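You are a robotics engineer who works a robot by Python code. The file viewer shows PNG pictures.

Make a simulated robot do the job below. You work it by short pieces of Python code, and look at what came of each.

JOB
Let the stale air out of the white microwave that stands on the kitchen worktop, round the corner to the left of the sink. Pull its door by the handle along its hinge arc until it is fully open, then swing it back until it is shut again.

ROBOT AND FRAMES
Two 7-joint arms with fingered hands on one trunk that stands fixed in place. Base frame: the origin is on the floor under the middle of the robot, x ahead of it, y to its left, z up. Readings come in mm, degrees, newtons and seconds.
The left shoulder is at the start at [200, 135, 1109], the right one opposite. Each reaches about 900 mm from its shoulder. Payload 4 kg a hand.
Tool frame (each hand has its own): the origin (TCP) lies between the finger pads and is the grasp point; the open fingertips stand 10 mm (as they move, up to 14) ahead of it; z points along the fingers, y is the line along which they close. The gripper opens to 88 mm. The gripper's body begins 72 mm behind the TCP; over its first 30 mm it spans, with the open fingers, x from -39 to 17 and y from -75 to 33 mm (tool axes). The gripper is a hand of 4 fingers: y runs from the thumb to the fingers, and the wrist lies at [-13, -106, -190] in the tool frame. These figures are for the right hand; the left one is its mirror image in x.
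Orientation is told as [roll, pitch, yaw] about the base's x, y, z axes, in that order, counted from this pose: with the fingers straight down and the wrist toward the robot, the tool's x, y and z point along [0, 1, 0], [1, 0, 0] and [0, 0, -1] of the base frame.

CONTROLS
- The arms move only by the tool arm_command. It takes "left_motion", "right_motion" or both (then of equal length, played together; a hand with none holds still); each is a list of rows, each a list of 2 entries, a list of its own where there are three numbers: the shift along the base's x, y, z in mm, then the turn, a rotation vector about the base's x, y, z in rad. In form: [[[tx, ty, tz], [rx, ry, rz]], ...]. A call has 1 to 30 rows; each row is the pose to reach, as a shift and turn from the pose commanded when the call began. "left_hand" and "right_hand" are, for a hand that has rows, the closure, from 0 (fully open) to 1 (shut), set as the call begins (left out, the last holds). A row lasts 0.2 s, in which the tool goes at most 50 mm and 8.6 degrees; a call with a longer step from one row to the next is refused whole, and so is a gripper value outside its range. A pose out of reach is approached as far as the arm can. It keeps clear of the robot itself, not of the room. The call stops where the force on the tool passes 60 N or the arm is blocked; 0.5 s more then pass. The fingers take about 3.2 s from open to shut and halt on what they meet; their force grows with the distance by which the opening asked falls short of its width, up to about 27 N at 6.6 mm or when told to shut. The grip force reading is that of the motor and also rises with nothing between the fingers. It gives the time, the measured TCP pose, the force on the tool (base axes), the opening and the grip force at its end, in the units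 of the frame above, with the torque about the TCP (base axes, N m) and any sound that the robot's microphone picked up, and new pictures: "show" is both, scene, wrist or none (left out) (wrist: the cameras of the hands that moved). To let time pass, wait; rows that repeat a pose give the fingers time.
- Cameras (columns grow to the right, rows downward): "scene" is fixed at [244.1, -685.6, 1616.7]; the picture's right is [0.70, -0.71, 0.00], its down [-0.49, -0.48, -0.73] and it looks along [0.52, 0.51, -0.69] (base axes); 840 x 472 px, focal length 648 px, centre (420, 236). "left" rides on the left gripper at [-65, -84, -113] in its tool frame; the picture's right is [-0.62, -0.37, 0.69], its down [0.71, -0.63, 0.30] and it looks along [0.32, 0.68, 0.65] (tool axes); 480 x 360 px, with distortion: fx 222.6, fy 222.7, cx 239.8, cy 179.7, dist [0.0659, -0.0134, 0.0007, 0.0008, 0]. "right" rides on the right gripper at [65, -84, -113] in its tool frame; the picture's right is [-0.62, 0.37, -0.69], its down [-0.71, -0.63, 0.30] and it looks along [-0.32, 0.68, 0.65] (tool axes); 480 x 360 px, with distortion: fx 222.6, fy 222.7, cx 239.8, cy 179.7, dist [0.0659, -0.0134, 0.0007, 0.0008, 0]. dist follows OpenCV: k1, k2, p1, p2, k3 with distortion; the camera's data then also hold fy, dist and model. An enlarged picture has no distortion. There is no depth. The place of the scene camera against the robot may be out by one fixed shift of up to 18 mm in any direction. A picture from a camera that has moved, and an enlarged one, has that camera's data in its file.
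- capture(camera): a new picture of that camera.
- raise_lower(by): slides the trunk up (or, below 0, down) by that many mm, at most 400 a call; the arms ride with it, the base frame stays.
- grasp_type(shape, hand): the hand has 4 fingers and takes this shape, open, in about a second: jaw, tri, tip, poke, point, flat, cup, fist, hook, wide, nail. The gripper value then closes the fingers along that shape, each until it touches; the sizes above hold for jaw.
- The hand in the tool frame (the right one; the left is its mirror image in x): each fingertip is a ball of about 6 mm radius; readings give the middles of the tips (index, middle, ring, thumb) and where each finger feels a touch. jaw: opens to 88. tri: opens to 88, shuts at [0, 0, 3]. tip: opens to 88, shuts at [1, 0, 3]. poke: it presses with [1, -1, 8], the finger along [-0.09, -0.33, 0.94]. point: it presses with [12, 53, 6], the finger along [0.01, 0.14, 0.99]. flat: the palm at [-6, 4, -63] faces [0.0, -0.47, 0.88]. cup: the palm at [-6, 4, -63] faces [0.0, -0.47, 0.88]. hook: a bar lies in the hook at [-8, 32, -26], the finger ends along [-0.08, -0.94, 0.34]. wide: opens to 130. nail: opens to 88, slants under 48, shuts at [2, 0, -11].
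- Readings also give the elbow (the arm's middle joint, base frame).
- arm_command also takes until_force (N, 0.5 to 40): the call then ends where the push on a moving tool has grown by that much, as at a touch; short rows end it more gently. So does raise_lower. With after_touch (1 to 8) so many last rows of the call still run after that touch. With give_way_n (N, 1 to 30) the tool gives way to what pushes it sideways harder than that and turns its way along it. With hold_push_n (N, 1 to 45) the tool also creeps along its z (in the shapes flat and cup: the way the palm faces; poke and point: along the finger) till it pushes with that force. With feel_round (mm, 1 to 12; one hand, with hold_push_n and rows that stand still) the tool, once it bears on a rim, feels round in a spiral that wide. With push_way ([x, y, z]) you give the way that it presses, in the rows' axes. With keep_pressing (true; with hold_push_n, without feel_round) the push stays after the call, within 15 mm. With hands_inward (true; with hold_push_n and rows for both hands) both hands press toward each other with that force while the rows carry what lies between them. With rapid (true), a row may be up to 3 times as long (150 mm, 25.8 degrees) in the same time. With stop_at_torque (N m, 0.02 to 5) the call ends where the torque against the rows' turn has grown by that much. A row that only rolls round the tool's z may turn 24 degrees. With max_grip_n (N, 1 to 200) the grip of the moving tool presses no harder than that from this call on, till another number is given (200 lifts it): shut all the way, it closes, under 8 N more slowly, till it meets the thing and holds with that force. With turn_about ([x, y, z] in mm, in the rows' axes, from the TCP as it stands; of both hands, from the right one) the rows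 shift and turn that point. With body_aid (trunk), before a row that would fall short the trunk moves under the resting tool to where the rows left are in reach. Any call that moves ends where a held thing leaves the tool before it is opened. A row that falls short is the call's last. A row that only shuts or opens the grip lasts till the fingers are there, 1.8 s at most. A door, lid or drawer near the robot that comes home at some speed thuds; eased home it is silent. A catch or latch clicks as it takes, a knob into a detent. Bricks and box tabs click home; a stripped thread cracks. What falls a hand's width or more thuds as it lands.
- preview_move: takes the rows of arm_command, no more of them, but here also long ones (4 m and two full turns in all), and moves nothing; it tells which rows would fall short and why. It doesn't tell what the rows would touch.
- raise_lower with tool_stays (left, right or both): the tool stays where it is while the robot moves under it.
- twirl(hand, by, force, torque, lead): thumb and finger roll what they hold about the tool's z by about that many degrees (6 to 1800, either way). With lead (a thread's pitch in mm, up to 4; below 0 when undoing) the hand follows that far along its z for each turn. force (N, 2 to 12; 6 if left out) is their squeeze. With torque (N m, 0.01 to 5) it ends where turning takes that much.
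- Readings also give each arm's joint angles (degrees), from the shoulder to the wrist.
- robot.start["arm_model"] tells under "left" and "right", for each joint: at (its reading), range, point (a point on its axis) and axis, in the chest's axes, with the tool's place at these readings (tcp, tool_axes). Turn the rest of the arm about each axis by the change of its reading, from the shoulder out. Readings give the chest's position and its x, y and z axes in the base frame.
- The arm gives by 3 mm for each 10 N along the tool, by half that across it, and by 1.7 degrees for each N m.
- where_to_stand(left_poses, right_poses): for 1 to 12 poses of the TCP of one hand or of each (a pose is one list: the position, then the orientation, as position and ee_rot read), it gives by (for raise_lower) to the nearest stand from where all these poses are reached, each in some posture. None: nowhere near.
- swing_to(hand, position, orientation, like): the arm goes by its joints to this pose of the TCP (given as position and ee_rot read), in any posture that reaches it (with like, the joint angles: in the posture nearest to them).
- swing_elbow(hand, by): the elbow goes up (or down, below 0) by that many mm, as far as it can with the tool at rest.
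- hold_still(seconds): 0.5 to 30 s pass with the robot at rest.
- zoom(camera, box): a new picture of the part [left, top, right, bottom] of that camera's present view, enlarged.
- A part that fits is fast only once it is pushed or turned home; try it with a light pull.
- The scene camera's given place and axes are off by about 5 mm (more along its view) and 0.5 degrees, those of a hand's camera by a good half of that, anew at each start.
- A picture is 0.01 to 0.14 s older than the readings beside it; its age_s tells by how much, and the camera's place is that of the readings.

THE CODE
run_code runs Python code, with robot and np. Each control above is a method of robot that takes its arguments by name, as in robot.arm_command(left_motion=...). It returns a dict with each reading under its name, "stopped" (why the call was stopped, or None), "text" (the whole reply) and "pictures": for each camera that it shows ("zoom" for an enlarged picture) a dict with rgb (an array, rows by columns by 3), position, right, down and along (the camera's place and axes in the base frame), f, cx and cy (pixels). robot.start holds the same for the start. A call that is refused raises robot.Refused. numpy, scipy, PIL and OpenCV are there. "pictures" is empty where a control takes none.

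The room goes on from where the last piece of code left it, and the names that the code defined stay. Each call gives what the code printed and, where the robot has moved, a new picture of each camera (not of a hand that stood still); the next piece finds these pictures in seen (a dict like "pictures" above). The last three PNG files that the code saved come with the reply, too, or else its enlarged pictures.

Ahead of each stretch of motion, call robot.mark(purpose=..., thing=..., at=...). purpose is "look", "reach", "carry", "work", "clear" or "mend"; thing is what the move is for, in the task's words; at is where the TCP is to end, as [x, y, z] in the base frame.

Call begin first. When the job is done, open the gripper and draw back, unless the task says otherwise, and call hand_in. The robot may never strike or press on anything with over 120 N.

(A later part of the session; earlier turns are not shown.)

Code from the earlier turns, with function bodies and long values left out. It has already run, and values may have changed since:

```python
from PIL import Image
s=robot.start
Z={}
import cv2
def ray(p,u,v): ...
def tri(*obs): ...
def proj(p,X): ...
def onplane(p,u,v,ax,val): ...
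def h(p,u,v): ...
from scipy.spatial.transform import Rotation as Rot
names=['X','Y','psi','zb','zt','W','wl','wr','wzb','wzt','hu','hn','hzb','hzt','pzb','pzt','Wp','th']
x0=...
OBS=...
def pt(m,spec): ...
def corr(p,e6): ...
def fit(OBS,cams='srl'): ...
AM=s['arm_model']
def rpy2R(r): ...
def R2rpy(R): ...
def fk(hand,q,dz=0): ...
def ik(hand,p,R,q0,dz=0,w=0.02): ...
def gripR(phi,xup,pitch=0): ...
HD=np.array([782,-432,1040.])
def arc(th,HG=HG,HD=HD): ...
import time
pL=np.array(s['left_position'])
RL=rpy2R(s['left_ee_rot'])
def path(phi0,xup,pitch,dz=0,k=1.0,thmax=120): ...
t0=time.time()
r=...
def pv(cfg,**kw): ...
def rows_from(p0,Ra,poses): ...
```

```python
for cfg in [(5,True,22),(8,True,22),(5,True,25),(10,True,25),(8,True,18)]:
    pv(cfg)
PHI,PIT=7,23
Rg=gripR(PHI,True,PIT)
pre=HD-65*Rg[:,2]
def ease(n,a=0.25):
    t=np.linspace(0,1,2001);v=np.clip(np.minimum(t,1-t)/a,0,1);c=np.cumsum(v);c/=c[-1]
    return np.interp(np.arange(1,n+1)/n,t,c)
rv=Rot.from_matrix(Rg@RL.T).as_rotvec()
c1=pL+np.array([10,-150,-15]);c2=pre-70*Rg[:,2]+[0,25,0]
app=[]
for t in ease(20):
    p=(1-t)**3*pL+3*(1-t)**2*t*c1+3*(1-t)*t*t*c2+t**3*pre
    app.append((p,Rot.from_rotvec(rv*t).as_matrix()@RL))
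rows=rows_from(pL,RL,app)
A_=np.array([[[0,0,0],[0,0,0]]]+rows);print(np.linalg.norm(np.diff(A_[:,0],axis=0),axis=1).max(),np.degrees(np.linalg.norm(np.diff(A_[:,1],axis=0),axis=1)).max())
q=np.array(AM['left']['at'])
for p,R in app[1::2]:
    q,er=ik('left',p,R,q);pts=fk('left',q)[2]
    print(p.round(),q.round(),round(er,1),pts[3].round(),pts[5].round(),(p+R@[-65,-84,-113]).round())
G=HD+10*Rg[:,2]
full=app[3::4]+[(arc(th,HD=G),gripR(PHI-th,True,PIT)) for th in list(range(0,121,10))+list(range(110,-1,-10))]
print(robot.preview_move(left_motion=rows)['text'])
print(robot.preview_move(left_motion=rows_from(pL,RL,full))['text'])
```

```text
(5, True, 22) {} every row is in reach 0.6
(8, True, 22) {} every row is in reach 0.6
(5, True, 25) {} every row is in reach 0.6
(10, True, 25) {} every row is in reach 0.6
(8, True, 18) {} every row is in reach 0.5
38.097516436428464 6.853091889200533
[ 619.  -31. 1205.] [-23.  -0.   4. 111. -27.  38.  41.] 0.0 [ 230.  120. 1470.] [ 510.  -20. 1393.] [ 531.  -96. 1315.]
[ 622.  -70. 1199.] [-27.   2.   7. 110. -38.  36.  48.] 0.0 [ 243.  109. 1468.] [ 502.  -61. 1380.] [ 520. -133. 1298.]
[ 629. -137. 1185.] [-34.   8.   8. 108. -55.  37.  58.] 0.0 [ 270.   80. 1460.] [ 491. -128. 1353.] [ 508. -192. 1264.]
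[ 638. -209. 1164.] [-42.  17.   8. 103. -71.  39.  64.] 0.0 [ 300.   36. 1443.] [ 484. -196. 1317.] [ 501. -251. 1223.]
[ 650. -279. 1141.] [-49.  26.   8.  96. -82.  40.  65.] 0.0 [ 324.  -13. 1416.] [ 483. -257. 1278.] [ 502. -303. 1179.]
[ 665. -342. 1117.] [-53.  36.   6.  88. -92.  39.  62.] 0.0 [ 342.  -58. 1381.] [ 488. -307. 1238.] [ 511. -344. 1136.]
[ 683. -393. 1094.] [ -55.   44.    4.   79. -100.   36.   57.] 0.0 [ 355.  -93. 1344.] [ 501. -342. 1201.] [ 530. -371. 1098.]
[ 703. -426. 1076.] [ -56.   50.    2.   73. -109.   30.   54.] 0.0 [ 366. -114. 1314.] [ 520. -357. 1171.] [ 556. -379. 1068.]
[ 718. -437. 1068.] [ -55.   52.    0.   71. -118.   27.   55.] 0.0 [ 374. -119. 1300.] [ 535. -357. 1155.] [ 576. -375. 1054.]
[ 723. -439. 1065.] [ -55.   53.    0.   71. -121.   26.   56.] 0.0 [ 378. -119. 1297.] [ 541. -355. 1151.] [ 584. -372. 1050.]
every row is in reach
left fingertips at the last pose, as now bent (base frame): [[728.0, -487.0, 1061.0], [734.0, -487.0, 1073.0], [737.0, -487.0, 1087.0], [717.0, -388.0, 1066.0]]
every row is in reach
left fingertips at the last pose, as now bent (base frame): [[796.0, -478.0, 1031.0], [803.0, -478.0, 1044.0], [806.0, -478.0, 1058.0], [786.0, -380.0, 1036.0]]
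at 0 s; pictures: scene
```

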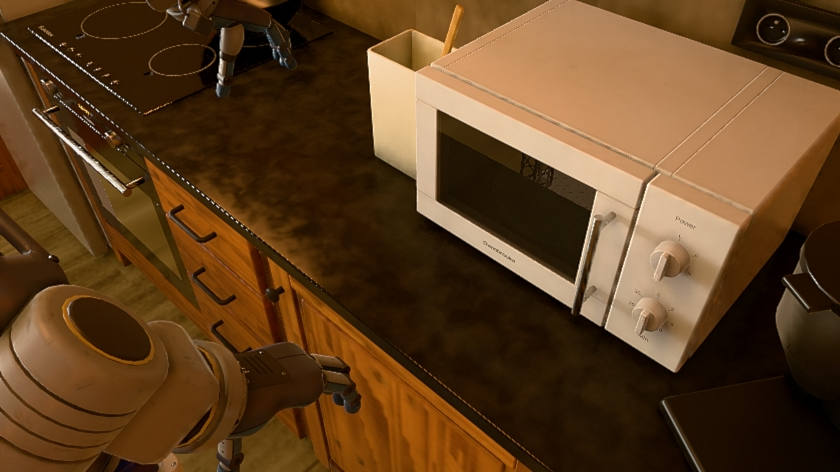

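```python
robot.mark(purpose='reach',thing='microwave door handle',at=[float(v) for v in G.round()])
r=robot.arm_command(left_motion=rows,left_hand=0.4,show='both')
print(r['text'])
cmdP,cmdR=app[-1]
P1=r['pictures']
Image.fromarray(P1['left']['rgb']).resize((1440,1080),Image.LANCZOS).save('l1.png')
Z['g']=robot.zoom(camera='scene',box=[440,160,720,340])['pictures']['zoom']
Image.fromarray(Z['g']['rgb']).save('g.png')
```

```text
time: 5.2
left_position: [721.8, -437.2, 1066.5]
left_ee_rot: [66.6, 0.1, -82.9]
left_force: [0.5, 0.2, -0.3]
left_torque: [0.02, 0.0, 0.0]
left_grip_width: 54.6
left_gripper_force: 0.1
left_shape: jaw
left_fingertips: [[-4.8, 31.8, 4.4], [9.5, 33.3, 3.3], [23.4, 33.2, -0.2], [0.0, -31.7, 2.9]]
left_joint angles: [-52.1, 52.4, 5.5, 71.4, -121.9, 27.8, 52.9]
left_elbow: [383.9, -114.3, 1302.1]
right_position: [347.2, -418.1, 1167.4]
right_ee_rot: [0.0, 0.0, 0.0]
right_force: [0.2, -0.1, 0.6]
right_torque: [0.01, 0.01, -0.01]
right_grip_width: 87.5
right_gripper_force: 0.1
right_shape: jaw
right_fingertips: [[4.3, 48.4, 1.5], [-9.4, 50.1, 3.6], [-23.2, 50.0, -0.9], [0.3, -51.0, 0.5]]
right_joint angles: [68.2, -6.6, -12.9, 123.7, 40.1, 62.9, -100.0]
right_elbow: [189.6, -130.5, 1470.3]
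left joints allow a turn about the tool's z of: [10.0, -100.0]
trunk travel left (down, up): [-564.0, 206.0]
chest position: [201.3, -0.5, 1108.9]
chest axes: [[1.0, 0.0, -0.0012], [0.0, 1.0, 0.0006], [0.0012, -0.0006, 1.0]]
at 5 s; pictures: scene, left, l1.png, g.png
```

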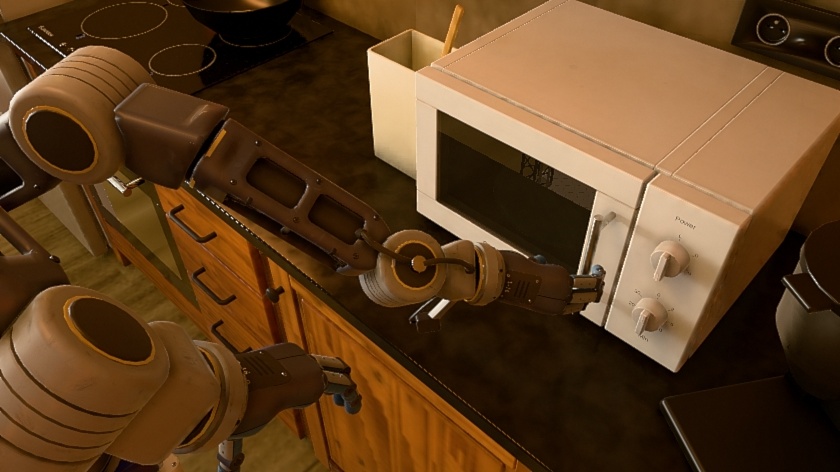

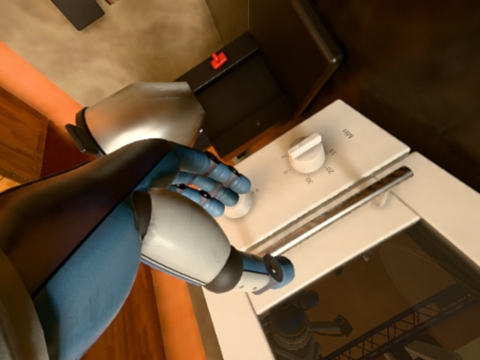

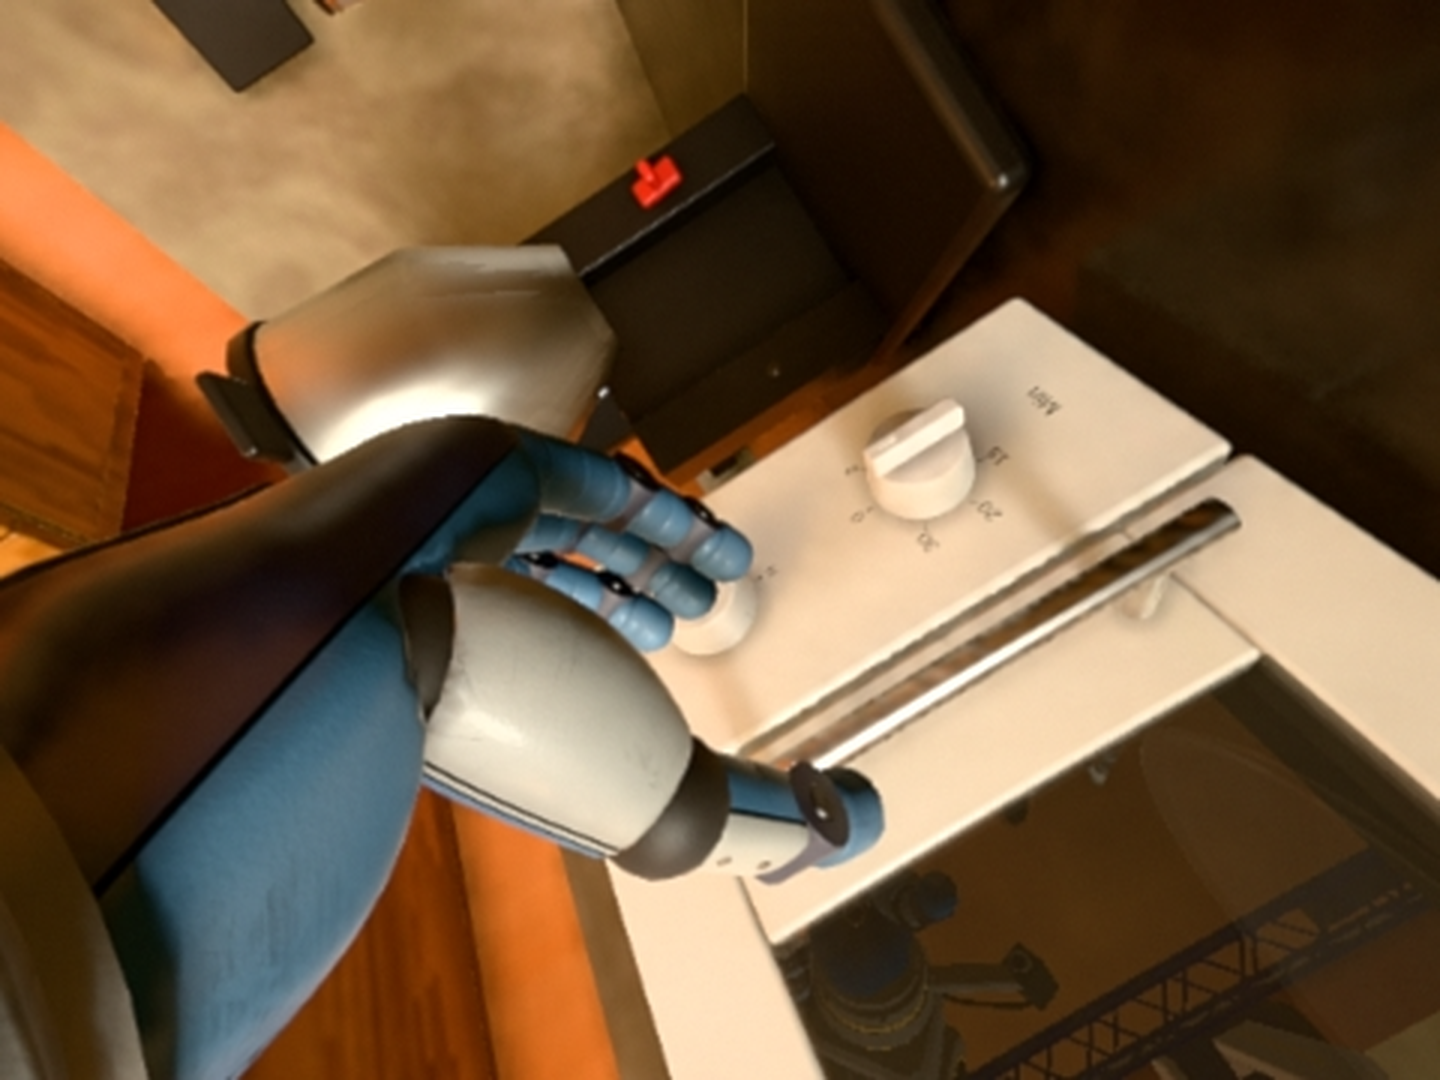

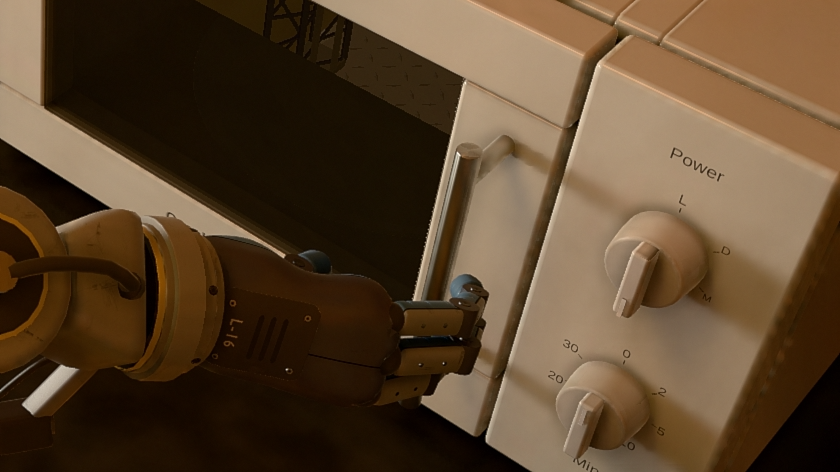

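```python
def corr(p,e6):
    C=np.c_[p['right'],p['down'],p['along']]
    R=Rot.from_rotvec(C@np.radians(e6[3:])).as_matrix();q=dict(p)
    q['position']=p['position']+C@e6[:3]
    for k in('right','down','along'):q[k]=R@p[k]
    return q
L1=P1['left']
def t3(u,v): return (L1,(u+.5)/3-.5,(v+.5)/3-.5)
OBS2=OBS+[('l',t3(1226,511),('hu','hn','hzb')),('l',t3(1243,453),('W',0,'zb')),('l',t3(1017,296),('Wp',0,'zb')),
('l',t3(1259,654),('wr',0,'wzb')),('l',t3(773,946),('wr',0,'wzt')),('l',t3(1143,606),('hu',0,'pzb'))]
m,E=fit(OBS2)
Hc=pt(m,('hu','hn',1040));print('handle',Hc,'hinge front',pt(m,(0,0,1020)))
im=np.array(Image.fromarray(L1['rgb']).resize((1440,1080),Image.LANCZOS))
Lc=corr(L1,E['l'])
Rn=rpy2R(r['left_ee_rot']);pn=np.array(r['left_position'])
pts=[pt(m,('hu','hn',z)) for z in np.linspace(m['hzb'],m['hzt'],9)]+[pn+Rn@t for t in r['left_fingertips']]
for X in pts:
    u=(proj(Lc,X)+.5)*3-.5;cv2.circle(im,tuple(int(x) for x in u),4,(0,255,0),-1)
Image.fromarray(im).save('l1o.png')
im=Z['g']['rgb'].copy();Sc=corr(Z['g'],E['s'])
for X in pts:
    u=proj(Sc,X);cv2.circle(im,tuple(int(x) for x in u),2,(0,255,0),-1)
Image.fromarray(im).save('go.png')
```

```text
{'X': (821.3, 1.9), 'Y': (-95.1, 0.9), 'psi': (0.2, 0.2), 'zb': (895.0, 1.5), 'zt': (1156.8, 1.1), 'W': (361.7, 1.2), 'wl': (42.8, 0.4), 'wr': (308.2, 1.1), 'wzb': (943.3, 1.4), 'wzt': (1113.9, 1.1), 'hu': (336.1, 1.2), 'hn': (39.7, 1.1), 'hzb': (938.2, 1.5), 'hzt': (1111.9, 1.4), 'pzb': (956.3, 1.4), 'pzt': (1089.4, 2.1), 'Wp': (474.1, 1.6), 'th': (27.3, 1.2)}
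{'s': array([-11.32,   0.83,  -4.96,   0.05,  -0.17,   0.63]), 'r': array([-2.09,  0.72, -1.04, -0.06, -0.15,  0.02]), 'l': array([-2.17,  1.91,  5.16, -0.03,  0.34,  0.16])} cost 28.026631084369136 2.581373753248271
handle [ 782.5  -431.35 1040.  ] hinge front [ 821.28  -95.12 1020.  ]
at 5 s; pictures: l1o.png, go.png
```

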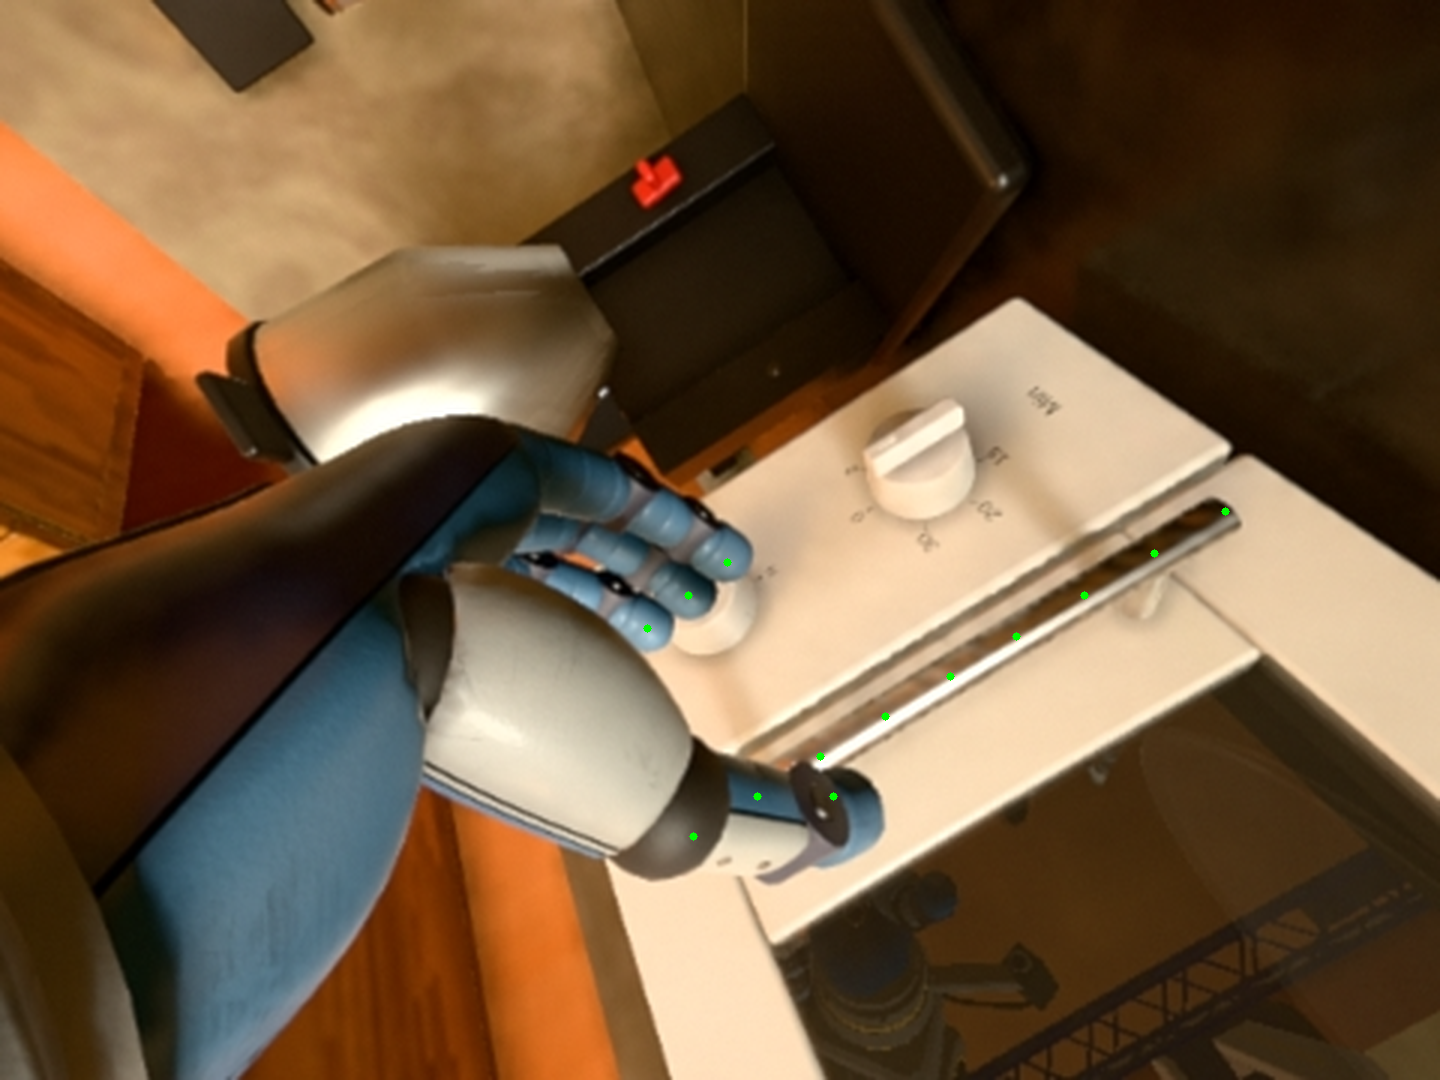

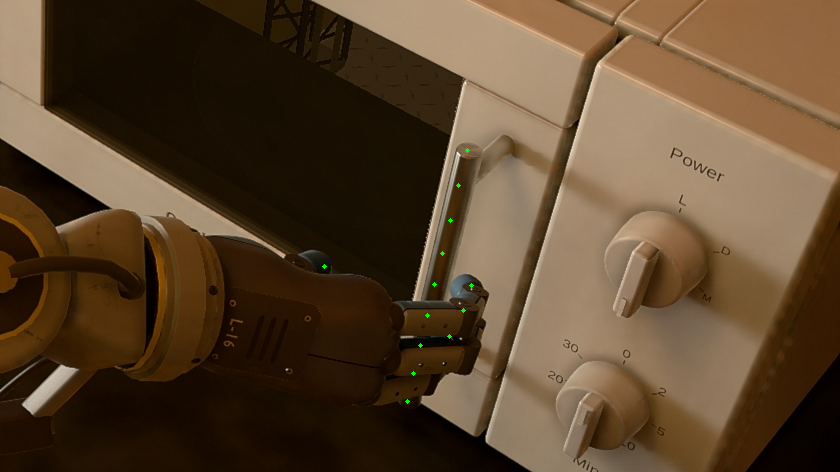

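```python
HD=np.array([784,-432.5,1040.]);G=HD+2.5*Rg[:,2]
def go(poses,**kw):
    global cmdP,cmdR
    r=robot.arm_command(left_motion=rows_from(cmdP,cmdR,poses),**kw)
    cmdP,cmdR=poses[-1]
    print('\n'.join(l for l in r['text'].split('\n') if not l.startswith(('right','chest','trunk'))))
    return r
robot.mark(purpose='reach',thing='microwave door handle',at=[float(v) for v in G.round()])
p0=cmdP.copy()
r=go([(p0+(G-p0)*t,Rg) for t in ease(5,.4)],show='both')
P2=r['pictures']
Z['h']=robot.zoom(camera='left',box=[180,140,360,275])['pictures']['zoom']
Z['i']=robot.zoom(camera='scene',box=[520,200,680,320])['pictures']['zoom']
def overlay(p,k,pts,name,sc=1):
    im=Image.fromarray(p['rgb']);im=np.array(im.resize((im.width*sc,im.height*sc),Image.LANCZOS));pc=corr(p,E[k])
    for X in pts:
        u=(proj(pc,X)+.5)*sc-.5;cv2.circle(im,tuple(int(round(x)) for x in u),2,(0,255,0),-1)
    Image.fromarray(im).save(name)
Rn=rpy2R(r['left_ee_rot']);pn=np.array(r['left_position'])
pts=[pt(m,('hu','hn',z)) for z in np.linspace(m['hzb'],m['hzt'],9)]+[pn+Rn@t for t in r['left_fingertips']]
overlay(Z['h'],'l',pts,'h.png',2);overlay(Z['i'],'s',pts,'i.png')
```

```text
time: 6.5
left_position: [785.7, -430.7, 1039.3]
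left_ee_rot: [66.6, 0.1, -82.9]
left_force: [-0.8, 0.5, 0.7]
left_torque: [0.0, 0.0, 0.0]
left_grip_width: 54.6
left_gripper_force: 0.1
left_shape: jaw
left_fingertips: [[-4.8, 31.8, 4.4], [9.5, 33.3, 3.3], [23.4, 33.2, -0.2], [0.0, -31.7, 2.9]]
left_joint angles: [-47.9, 60.5, 4.5, 59.4, -121.9, 21.6, 50.2]
left_elbow: [423.0, -114.4, 1254.0]
left joints allow a turn about the tool's z of: [0.0, -80.0]
at 6 s; pictures: scene, left, h.png, i.png
```

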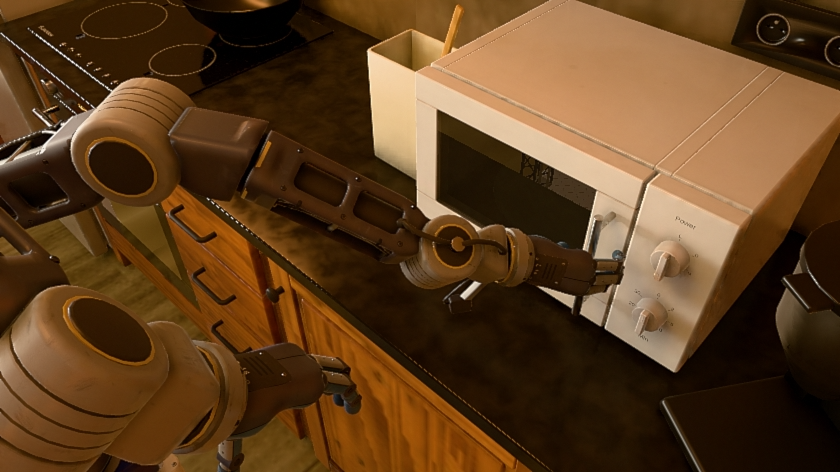

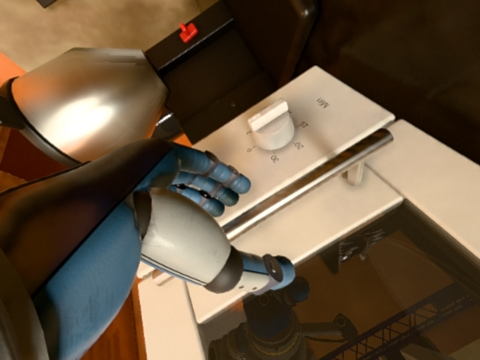

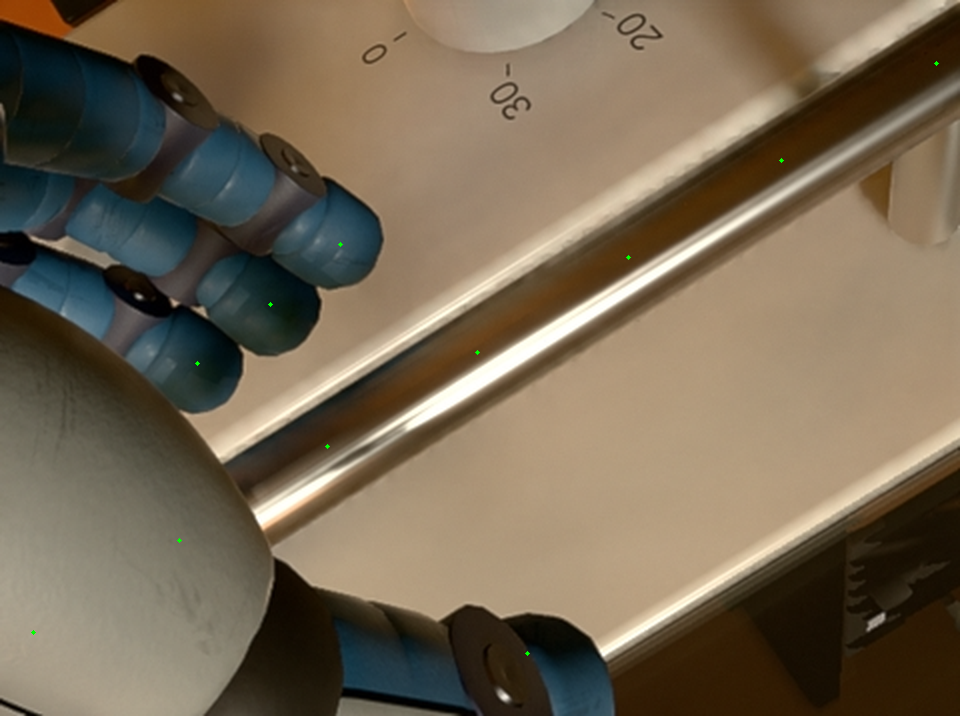

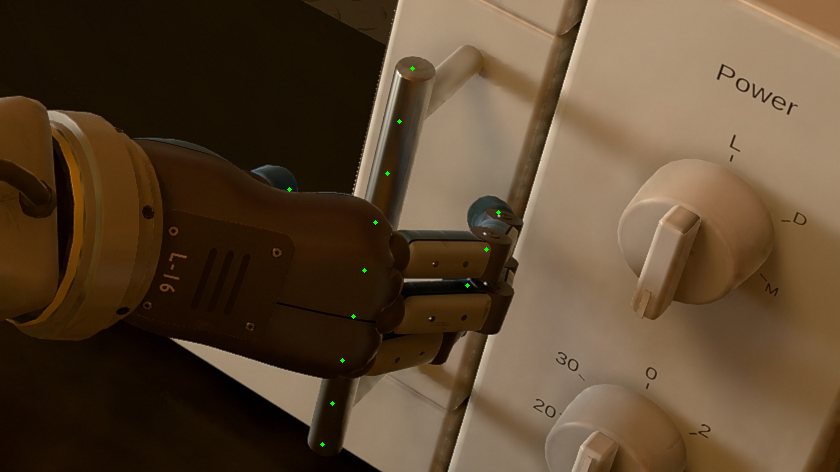

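```python
L2=P2['left']
Z['j']=robot.zoom(camera='left',box=[280,50,480,220])['pictures']['zoom']
overlay(Z['j'],'l',[pt(m,sp) for sp in [('hu','hn','hzb'),('W',0,'zb'),('Wp',0,'zb'),('wr',0,'wzb'),('hu',0,'pzb')]],'j.png',2)
# bar from its edges, nominal camera
for cam,lab in ((Z['h'],'nominal'),(corr(Z['h'],E['l']),'fitted')):
    ns=[]
    for e1,e2 in (((222,465),(955,8)),((270,542),(958,118))):
        o,d1=ray(*h(cam,*e1));o,d2=ray(*h(cam,*e2))
        ns.append([np.degrees(np.arctan2(d_[1],d_[0])) for d_ in (d1,d2)])
    ns=np.array(ns);az=ns.mean();w=abs(ns[0].mean()-ns[1].mean())
    print(lab,ns,o,[ (D,(o[:2]+D/2/np.sin(np.radians(w/2))*np.array([np.cos(np.radians(az)),np.sin(np.radians(az))])).round(1)) for D in (12,13,14)])
    print([ (proj(cam,pn+Rn@t)*2).round() for t in r['left_fingertips']])
```

```text
nominal [[-28.48 -28.37]
 [-24.22 -24.04]] [ 645.5 -362.9 1023.5] [(12, array([ 789.1, -433.8])), (13, array([ 801.1, -439.7])), (14, array([ 813. , -445.6]))]
[array([331., 256.]), array([264., 314.]), array([193., 370.]), array([505., 654.])]
fitted [[-28.31 -28.07]
 [-24.05 -23.74]] [ 649.84 -365.51 1026.56] [(12, array([ 793.8, -435.9])), (13, array([ 805.8, -441.7])), (14, array([ 817.8, -447.6]))]
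[array([339., 244.]), array([270., 303.]), array([197., 362.]), array([526., 653.])]
at 6 s; pictures: j.png
```

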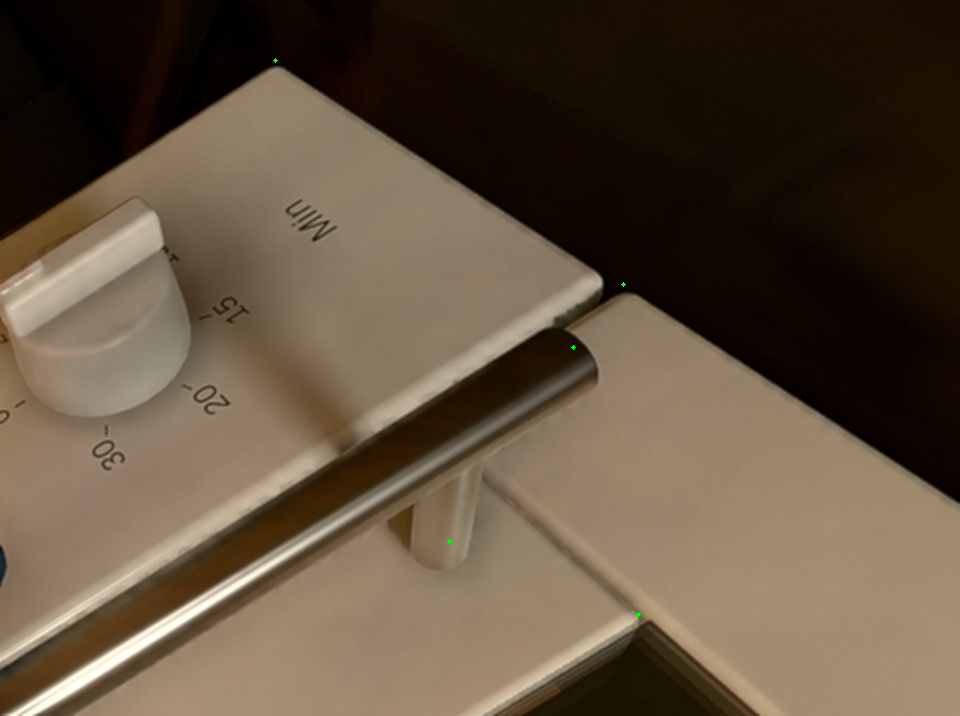

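```python
pt0=pt
def pt(m,spec):
    return spec if isinstance(spec,np.ndarray) else pt0(m,spec)
tips=[pn+Rn@t for t in r['left_fingertips']]
j=Z['j']
names2=list(names);names+=['za','zc'];x0.update(za=1060,zc=960)
OBS3=OBS2+[('l',h(j,575,356),('hu','hn','hzb')),('l',h(j,629,288),('W',0,'zb')),('l',h(j,276,62),('Wp',0,'zb')),('l',h(j,645,619),('wr',0,'wzb')),('l',h(j,438,549),('hu',0,'pzb')),
('l',h(Z['h'],246,503),('hu','hn','za')),('l',h(Z['h'],956,63),('hu','hn','zc')),
('l',h(Z['h'],332,240),tips[0]),('l',h(Z['h'],271,307),tips[1]),('l',h(Z['h'],195,363),tips[2]),
('s',(Z['i'],489,216),tips[2])]
m,E=fit(OBS3)
Hc=pt(m,('hu','hn',1040));print('handle',Hc,'hinge front',pt(m,(0,0,1020)),'in tool',Rn.T@(Hc-pn))
```

```text
{'X': (820.3, 1.0), 'Y': (-94.5, 0.4), 'psi': (0.6, 0.1), 'zb': (893.8, 0.5), 'zt': (1156.5, 0.5), 'W': (362.0, 0.7), 'wl': (42.6, 0.4), 'wr': (308.1, 0.6), 'wzb': (942.0, 0.4), 'wzt': (1113.7, 0.3), 'hu': (336.7, 0.7), 'hn': (38.3, 0.5), 'hzb': (936.5, 0.5), 'hzt': (1110.9, 0.8), 'pzb': (956.9, 0.4), 'pzt': (1089.3, 1.8), 'Wp': (475.6, 1.0), 'th': (26.9, 1.2), 'za': (1059.1, 0.3), 'zc': (956.2, 0.5)}
{'s': array([-7.56,  0.73, -7.69, -0.  , -0.4 ,  0.35]), 'r': array([-2.17,  1.33, -1.69, -0.02, -0.13, -0.14]), 'l': array([-1.74,  0.81,  5.02, -0.38,  0.35,  0.11])} cost 71.1525555260684 4.363635909976797
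handle [ 785.41 -431.63 1040.  ] hinge front [ 820.32  -94.52 1020.  ] in tool [ 0.48  0.88 -0.65]
at 6 s; pictures: none, as the robot has not moved
```

```python
G=cmdP+2.5*Rg[:,2]+0.8*Rg[:,1]
robot.mark(purpose='reach',thing='microwave door handle',at=[float(v) for v in G.round()])
r=go([(G,Rg)]*10,left_hand=1.0,show='both')
Z['k']=robot.zoom(camera='left',box=[180,140,360,275])['pictures']['zoom']
Z['l']=robot.zoom(camera='scene',box=[520,200,680,320])['pictures']['zoom']
overlay(Z['k'],'l',[],'k.png',2);overlay(Z['l'],'s',[],'l.png')
```

```text
time: 9.0
left_position: [790.4, -428.6, 1037.3]
left_ee_rot: [66.8, 0.0, -82.6]
left_force: [4.4, 4.3, 0.4]
left_mean force: [0.42, -0.2, 0.08]
left_torque: [-0.02, 0.03, 0.0]
left_grip_width: 2.3
left_gripper_force: 26.6
left_shape: jaw
left_fingertips: [[-3.2, 7.8, 3.0], [7.8, 1.0, 2.1], [22.5, -0.3, -1.3], [-1.5, -2.3, 0.6]]
left_touch: [[-4.1, 7.2, -3.1], -, [23.6, 7.8, -15.9], [-1.3, -1.2, -3.8]]
left_joint angles: [-47.7, 61.1, 4.3, 58.5, -121.5, 21.3, 49.8]
left_elbow: [421.2, -113.8, 1250.7]
left joints allow a turn about the tool's z of: [0.0, -80.0]
at 9 s; pictures: scene, left, k.png, l.png
```

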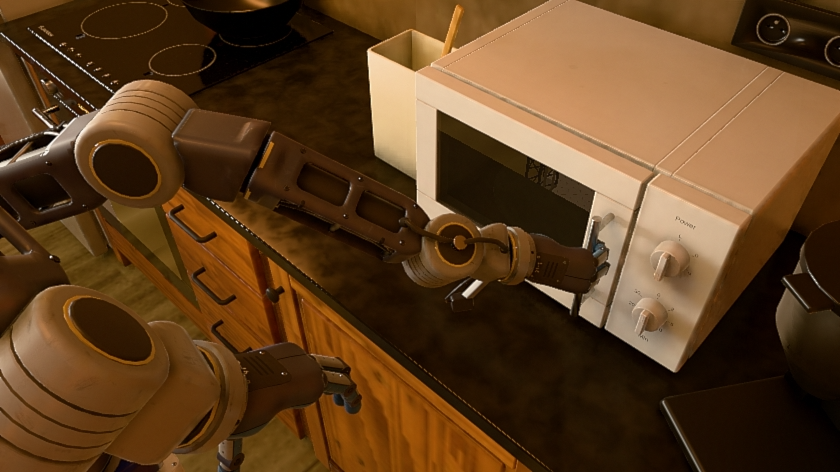

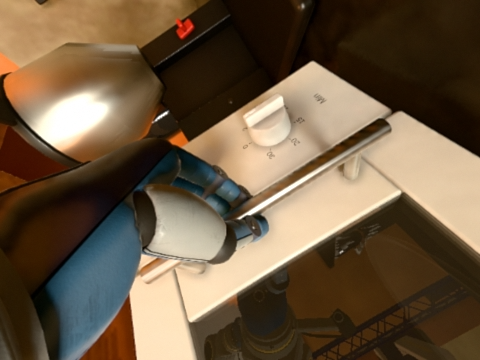

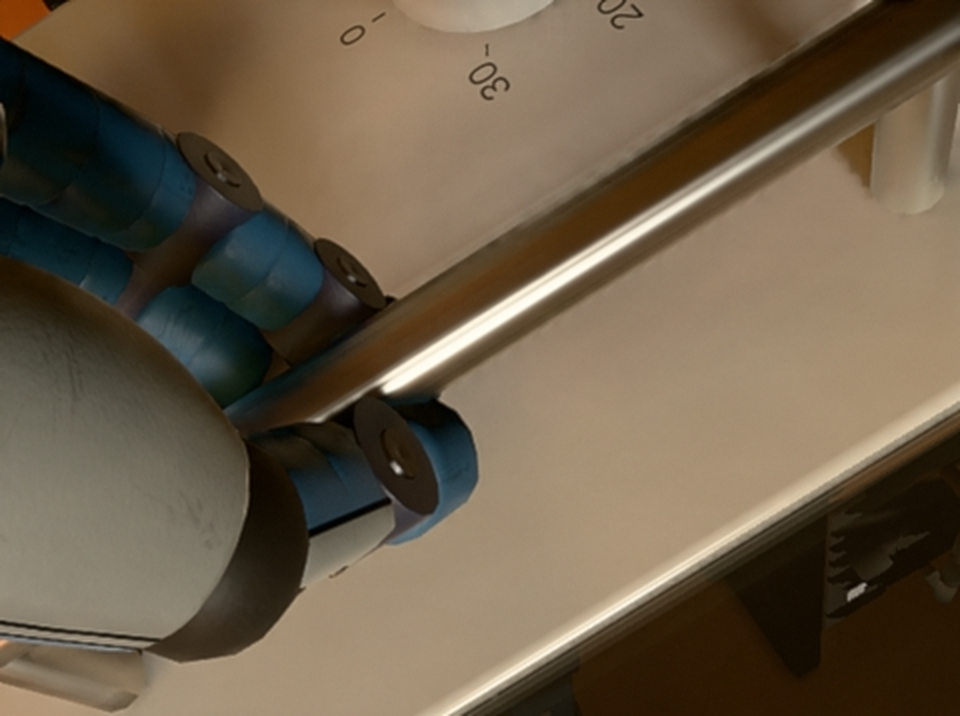

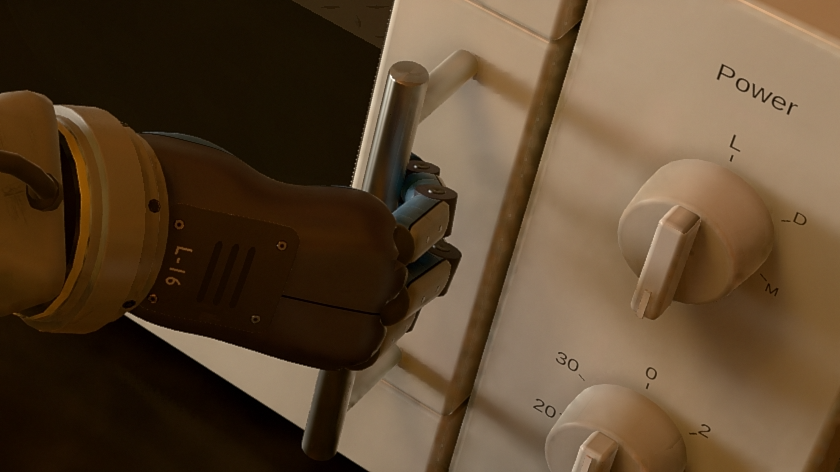

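```python
def shift(A,B,box,init=(0,0)):
    l,t,rr,bb=box
    ga=cv2.cvtColor(A,cv2.COLOR_RGB2GRAY).astype(np.float32);gb=cv2.cvtColor(B,cv2.COLOR_RGB2GRAY).astype(np.float32)
    W=np.array([[1,0,l+init[0]],[0,1,t+init[1]]],np.float32)
    cc,W=cv2.findTransformECC(ga[t:bb,l:rr],gb,W,cv2.MOTION_TRANSLATION,(3,200,1e-6),None,3)
    return W[:,2]-[l,t],cc
Si=corr(Z['i'],E['s'])
print('knob',shift(Z['i']['rgb'],Z['l']['rgb'],(610,50,820,330)))
for nm,box,uv,z in [('handle top',(388,50,440,84),(414,68),m['hzt']),('seam',(520,10,566,50),(556,37),m['wzt']),('handle bot',(300,425,350,462),(324,445),m['hzb'])]:
    d_,cc=shift(Z['i']['rgb'],Z['l']['rgb'],box,(-6,4))
    A1=ray(Si,*uv);A2=ray(Si,*(np.array(uv)+d_))
    X1,X2=[o+dd*(z-o[2])/dd[2] for o,dd in (A1,A2)];dv=X2-X1
    print(nm,d_,round(cc,3),X1,dv,'hinge x',(X1[0]+X2[0])/2-dv[1]/dv[0]*(-97-X1[1]))
```

```text
knob (array([ 0.03, -0.03]), 0.9925810329468803)
handle top [-6.59  4.48] 0.99 [ 785.35 -431.64 1110.88] [-3.07  0.3   0.  ] hinge x 816.1246218613838
seam [-5.68  5.05] 0.994 [ 823.79 -455.98 1113.74] [-3.21  0.01  0.  ] hinge x 822.8341640790283
handle bot [-5.74  4.06] 0.995 [ 785.   -432.09  936.52] [-2.89  0.38  0.  ] hinge x 827.3443296895342
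at 9 s; pictures: none, as the robot has not moved
```

```python
HG=np.array([823,-96,0.]);G0=cmdP.copy();TH0=0.5
def pose(th,HG_=None,G_=None):
    Hh=HG if HG_ is None else HG_;Gg=G0 if G_ is None else G_
    Rz=Rot.from_euler('z',-(th-TH0),degrees=True).as_matrix()
    return Hh+Rz@(Gg-Hh),Rz@Rg
LOG=[(TH0,cmdP.copy(),r)]
robot.mark(purpose='work',thing='microwave door: pull open by the handle',at=[float(v) for v in pose(35)[0].round()])
r=go([pose(TH0+(35-TH0)*t) for t in ease(16,.3)],show='both')
LOG.append((35,cmdP.copy(),r));print(cmdP,R2rpy(cmdR))
```

```text
time: 12.6
left_position: [608.1, -350.2, 1038.9]
left_ee_rot: [66.9, -0.2, -117.3]
left_force: [6.0, 7.4, 0.0]
left_torque: [-0.05, 0.02, -0.06]
left_grip_width: 0.3
left_gripper_force: 27.1
left_shape: jaw
left_fingertips: [[-4.6, 4.3, 2.5], [9.2, -4.3, -0.3], [21.6, -2.6, -2.3], [-0.2, 0.1, 0.8]]
left_touch: [[-5.8, 9.4, -10.1], -, -, [-0.5, -0.8, -4.3]]
left_joint angles: [4.3, 69.2, 75.9, 113.4, -162.6, 35.1, 24.4]
left_elbow: [542.5, 125.1, 1227.4]
left joints allow a turn about the tool's z of: [40.0, -10.0]
[ 603.98 -354.06 1038.05] [  67.     0.  -117.5]
at 13 s; pictures: scene, left
```

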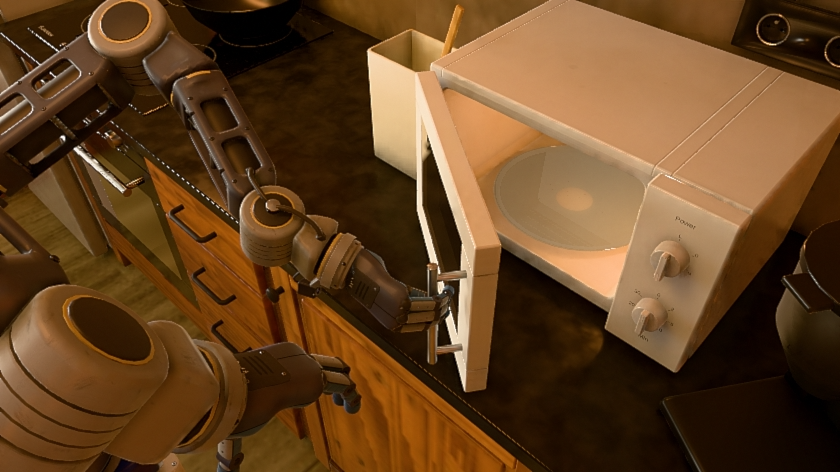

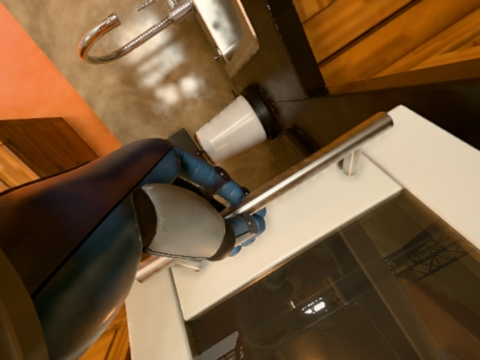

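```python
Z['m']=robot.zoom(camera='scene',box=[380,220,560,400])['pictures']['zoom']
Z['n']=robot.zoom(camera='scene',box=[380,40,500,120])['pictures']['zoom']
def doorpts(th,HG_=None):
    Hh=HG if HG_ is None else HG_
    Rz=Rot.from_euler('z',-th,degrees=True).as_matrix()
    return [Hh+Rz@(pt(m,sp)-Hh) for sp in [('hu','hn','hzt'),('hu','hn','hzb'),('W',0,'zt'),('W','-th','zt'),('W',0,'zb'),('W','-th','zb'),(0,0,'zt'),(0,'-th','zt')]]
overlay(Z['m'],'s',doorpts(35),'m.png',2);overlay(Z['n'],'s',doorpts(35),'n.png')
print(robot.preview_move(left_motion=rows_from(cmdP,cmdR,[pose(th) for th in list(range(40,126,5))+list(range(110,-1,-10))]))['text'])
```

```text
left hand would fall short: row 18 (row 18: joint 5, 6 at its end (1 is at the shoulder); short by 7.0 mm and 1.0 degrees; another posture of the arm reaches the last pose; with body_aid the robot looks for a place from which the rows are in reach)
left fingertips at the last pose, as now bent (base frame): [[792.0, -436.0, 1033.0], [794.0, -427.0, 1047.0], [797.0, -428.0, 1060.0], [792.0, -432.0, 1038.0]]
at 13 s; pictures: scene, m.png, n.png
```

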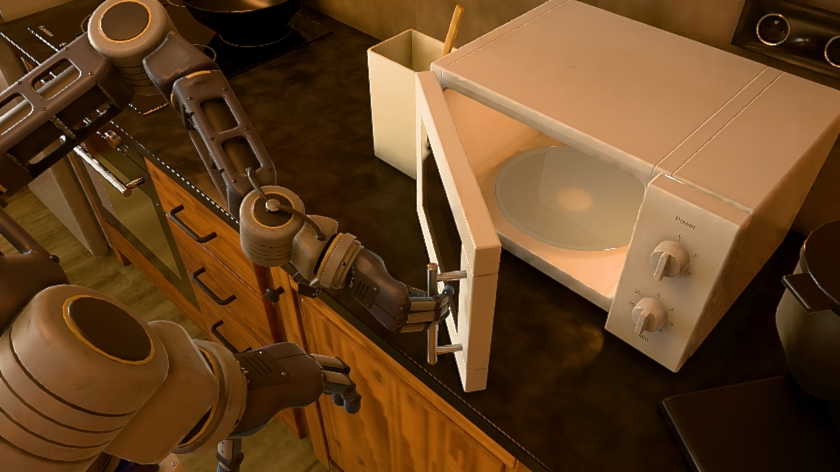

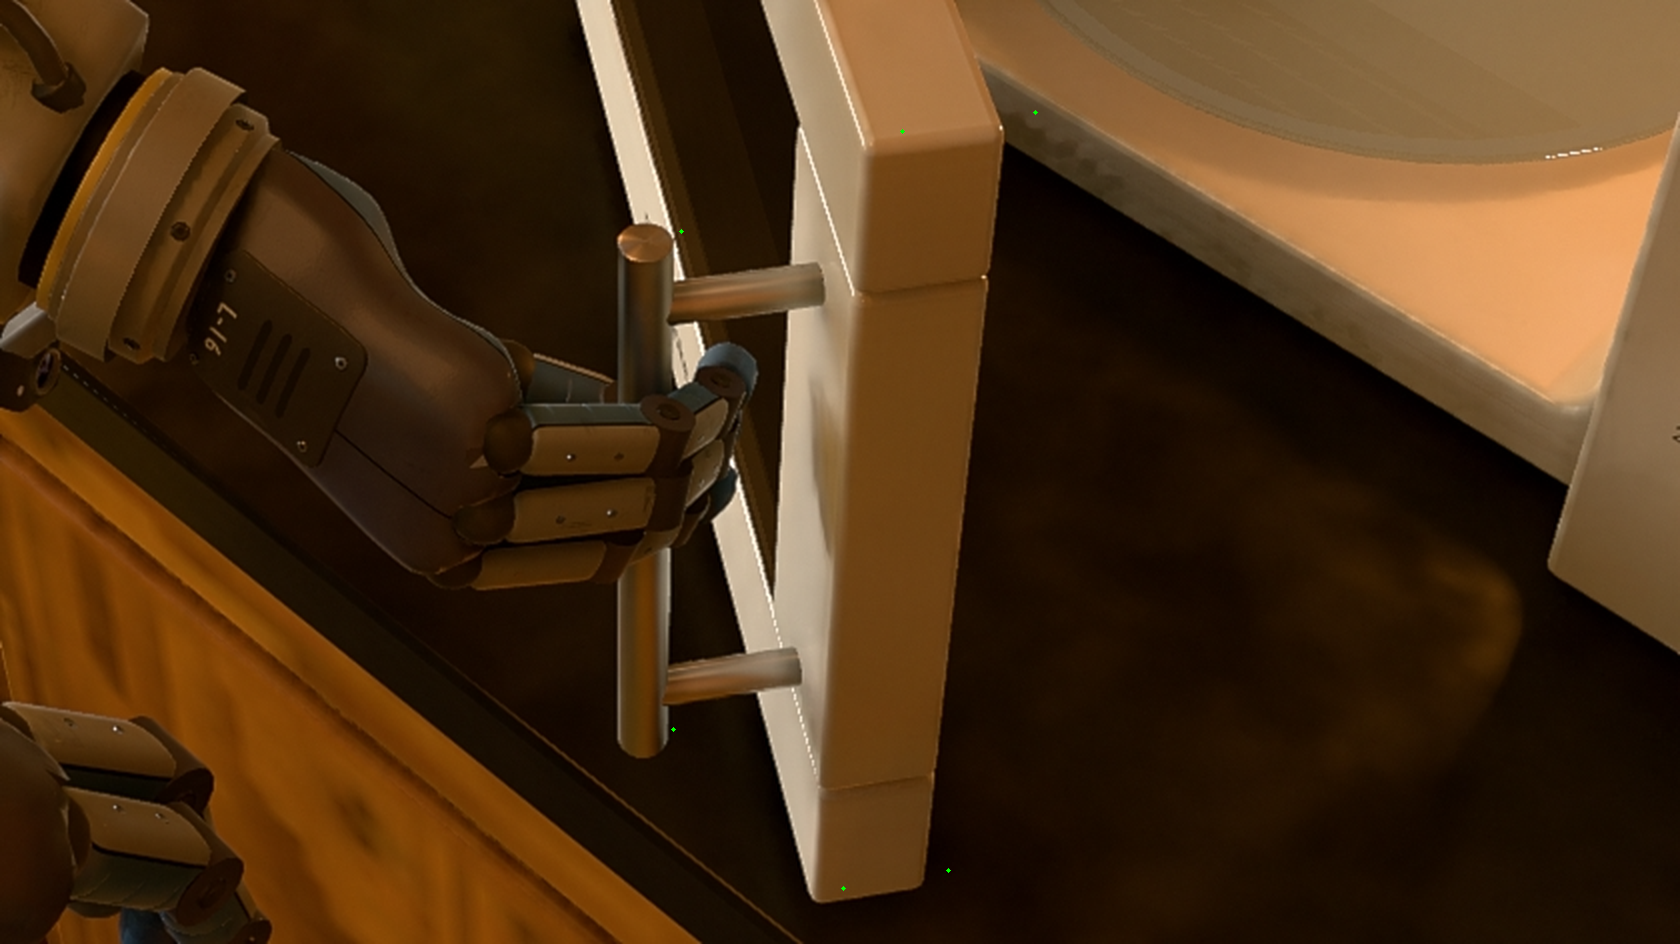

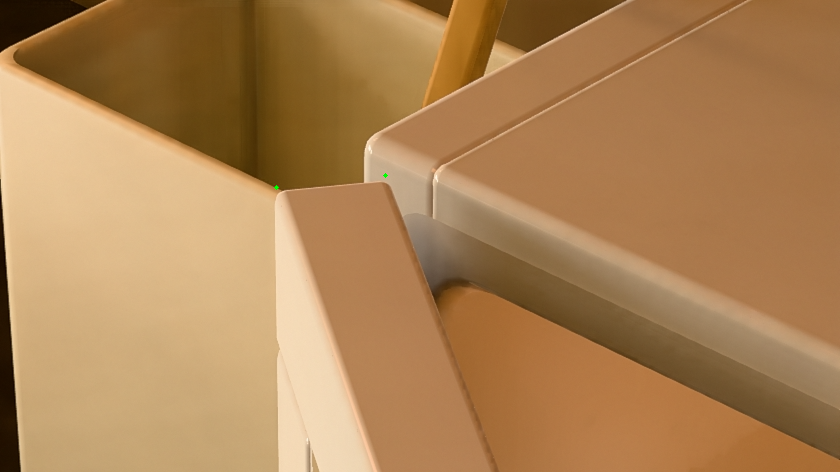

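```python
def pose(th,dr=0):
    Rz=Rot.from_euler('z',-(th-TH0),degrees=True).as_matrix()
    v=G0-HG;u=np.r_[v[:2],0];u/=np.linalg.norm(u)
    return HG+Rz@(v+dr*u),Rz@Rg
def state(r):
    p=np.array(r['left_position']);v=(p-HG)[:2];v0=(G0-HG)[:2];u=v/np.linalg.norm(v);t=np.array([u[1],-u[0]]);F=np.array(r['left_force'])
    th=TH0+np.degrees(np.arctan2(v[0]*v0[1]-v[1]*v0[0],v@v0))
    print('angle %.1f dr %.1f  F radial(out) %.1f  F tangential(open) %.1f'%(th,np.linalg.norm(v)-np.linalg.norm(v0),F[:2]@u,F[:2]@t));return th
robot.mark(purpose='work',thing='microwave door: pull open by the handle',at=[float(v) for v in pose(82,-2.5)[0].round()])
r=go([pose(35+47*t,-2.5*min(1,2*t)) for t in ease(18,.25)],show='both')
LOG.append((82,cmdP.copy(),r));state(r)
```

```text
time: 16.7
left_position: [489.7, -110.0, 1037.4]
left_ee_rot: [67.1, 0.0, -164.3]
left_force: [11.9, 0.5, 0.2]
left_torque: [-0.01, 0.04, -0.09]
left_grip_width: 0.3
left_gripper_force: 26.7
left_shape: jaw
left_fingertips: [[-4.6, 4.3, 2.5], [9.2, -5.4, -0.7], [21.6, -2.6, -2.3], [0.2, -1.6, 0.8]]
left_touch: [[-7.0, 8.1, -11.2], [8.4, 6.5, -13.2], -, [-0.4, -1.0, -3.9]]
left_joint angles: [44.7, 53.9, 68.7, 131.3, -144.2, -40.1, -22.9]
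left_elbow: [439.7, 317.9, 1313.1]
left joints allow a turn about the tool's z of: [100.0, -80.0]
angle 82.3 dr -4.9  F radial(out) -11.9  F tangential(open) 0.0
at 17 s; pictures: scene, left
```

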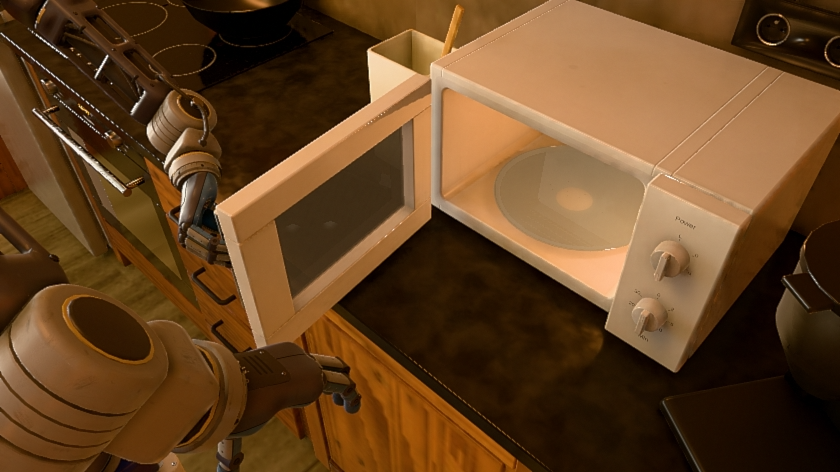

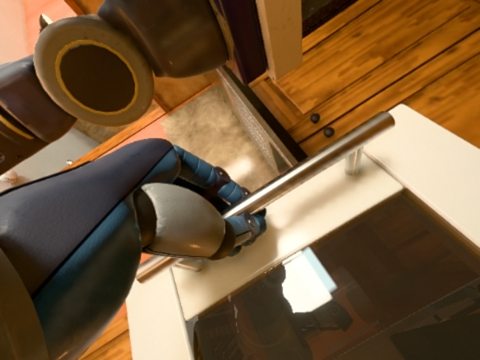

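```python
robot.mark(purpose='work',thing='microwave door: pull until fully open',at=[float(v) for v in pose(105,-5.5)[0].round()])
r=go([pose(82+i,-2.5-3*min(1,i/5)) for i in range(1,31)],until_force=6,show='both')
th=state(r);print(r['stopped'])
```

```text
time: 21.4
left_position: [501.4, -15.1, 1038.5]
left_ee_rot: [67.1, 0.2, 178.5]
left_force: [3.4, -2.0, 1.1]
left_torque: [-0.03, 0.01, -0.05]
left_grip_width: 0.3
left_gripper_force: 26.9
left_shape: jaw
left_fingertips: [[-4.6, 4.3, 2.5], [9.1, -6.3, -2.1], [21.6, -2.6, -2.3], [0.2, -1.6, 0.8]]
left_touch: [[-6.2, 8.5, -10.8], [9.2, 7.0, -15.4], -, [-1.2, -2.0, -14.9]]
left_joint angles: [40.9, 45.1, 49.9, 119.0, -153.7, -74.2, -31.7]
left_elbow: [423.2, 292.0, 1348.8]
left joints allow a turn about the tool's z of: [110.0, -120.0]
stopped in row 18 (left hand): the force on the tool changed by as much as was asked; the commanded pose now lies on the row's line, as far along as the tool got
angle 98.8 dr -6.9  F radial(out) -3.8  F tangential(open) -1.1
stopped in row 18 (left hand): the force on the tool changed by as much as was asked; the commanded pose now lies on the row's line, as far along as the tool got
at 21 s; pictures: scene, left
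```

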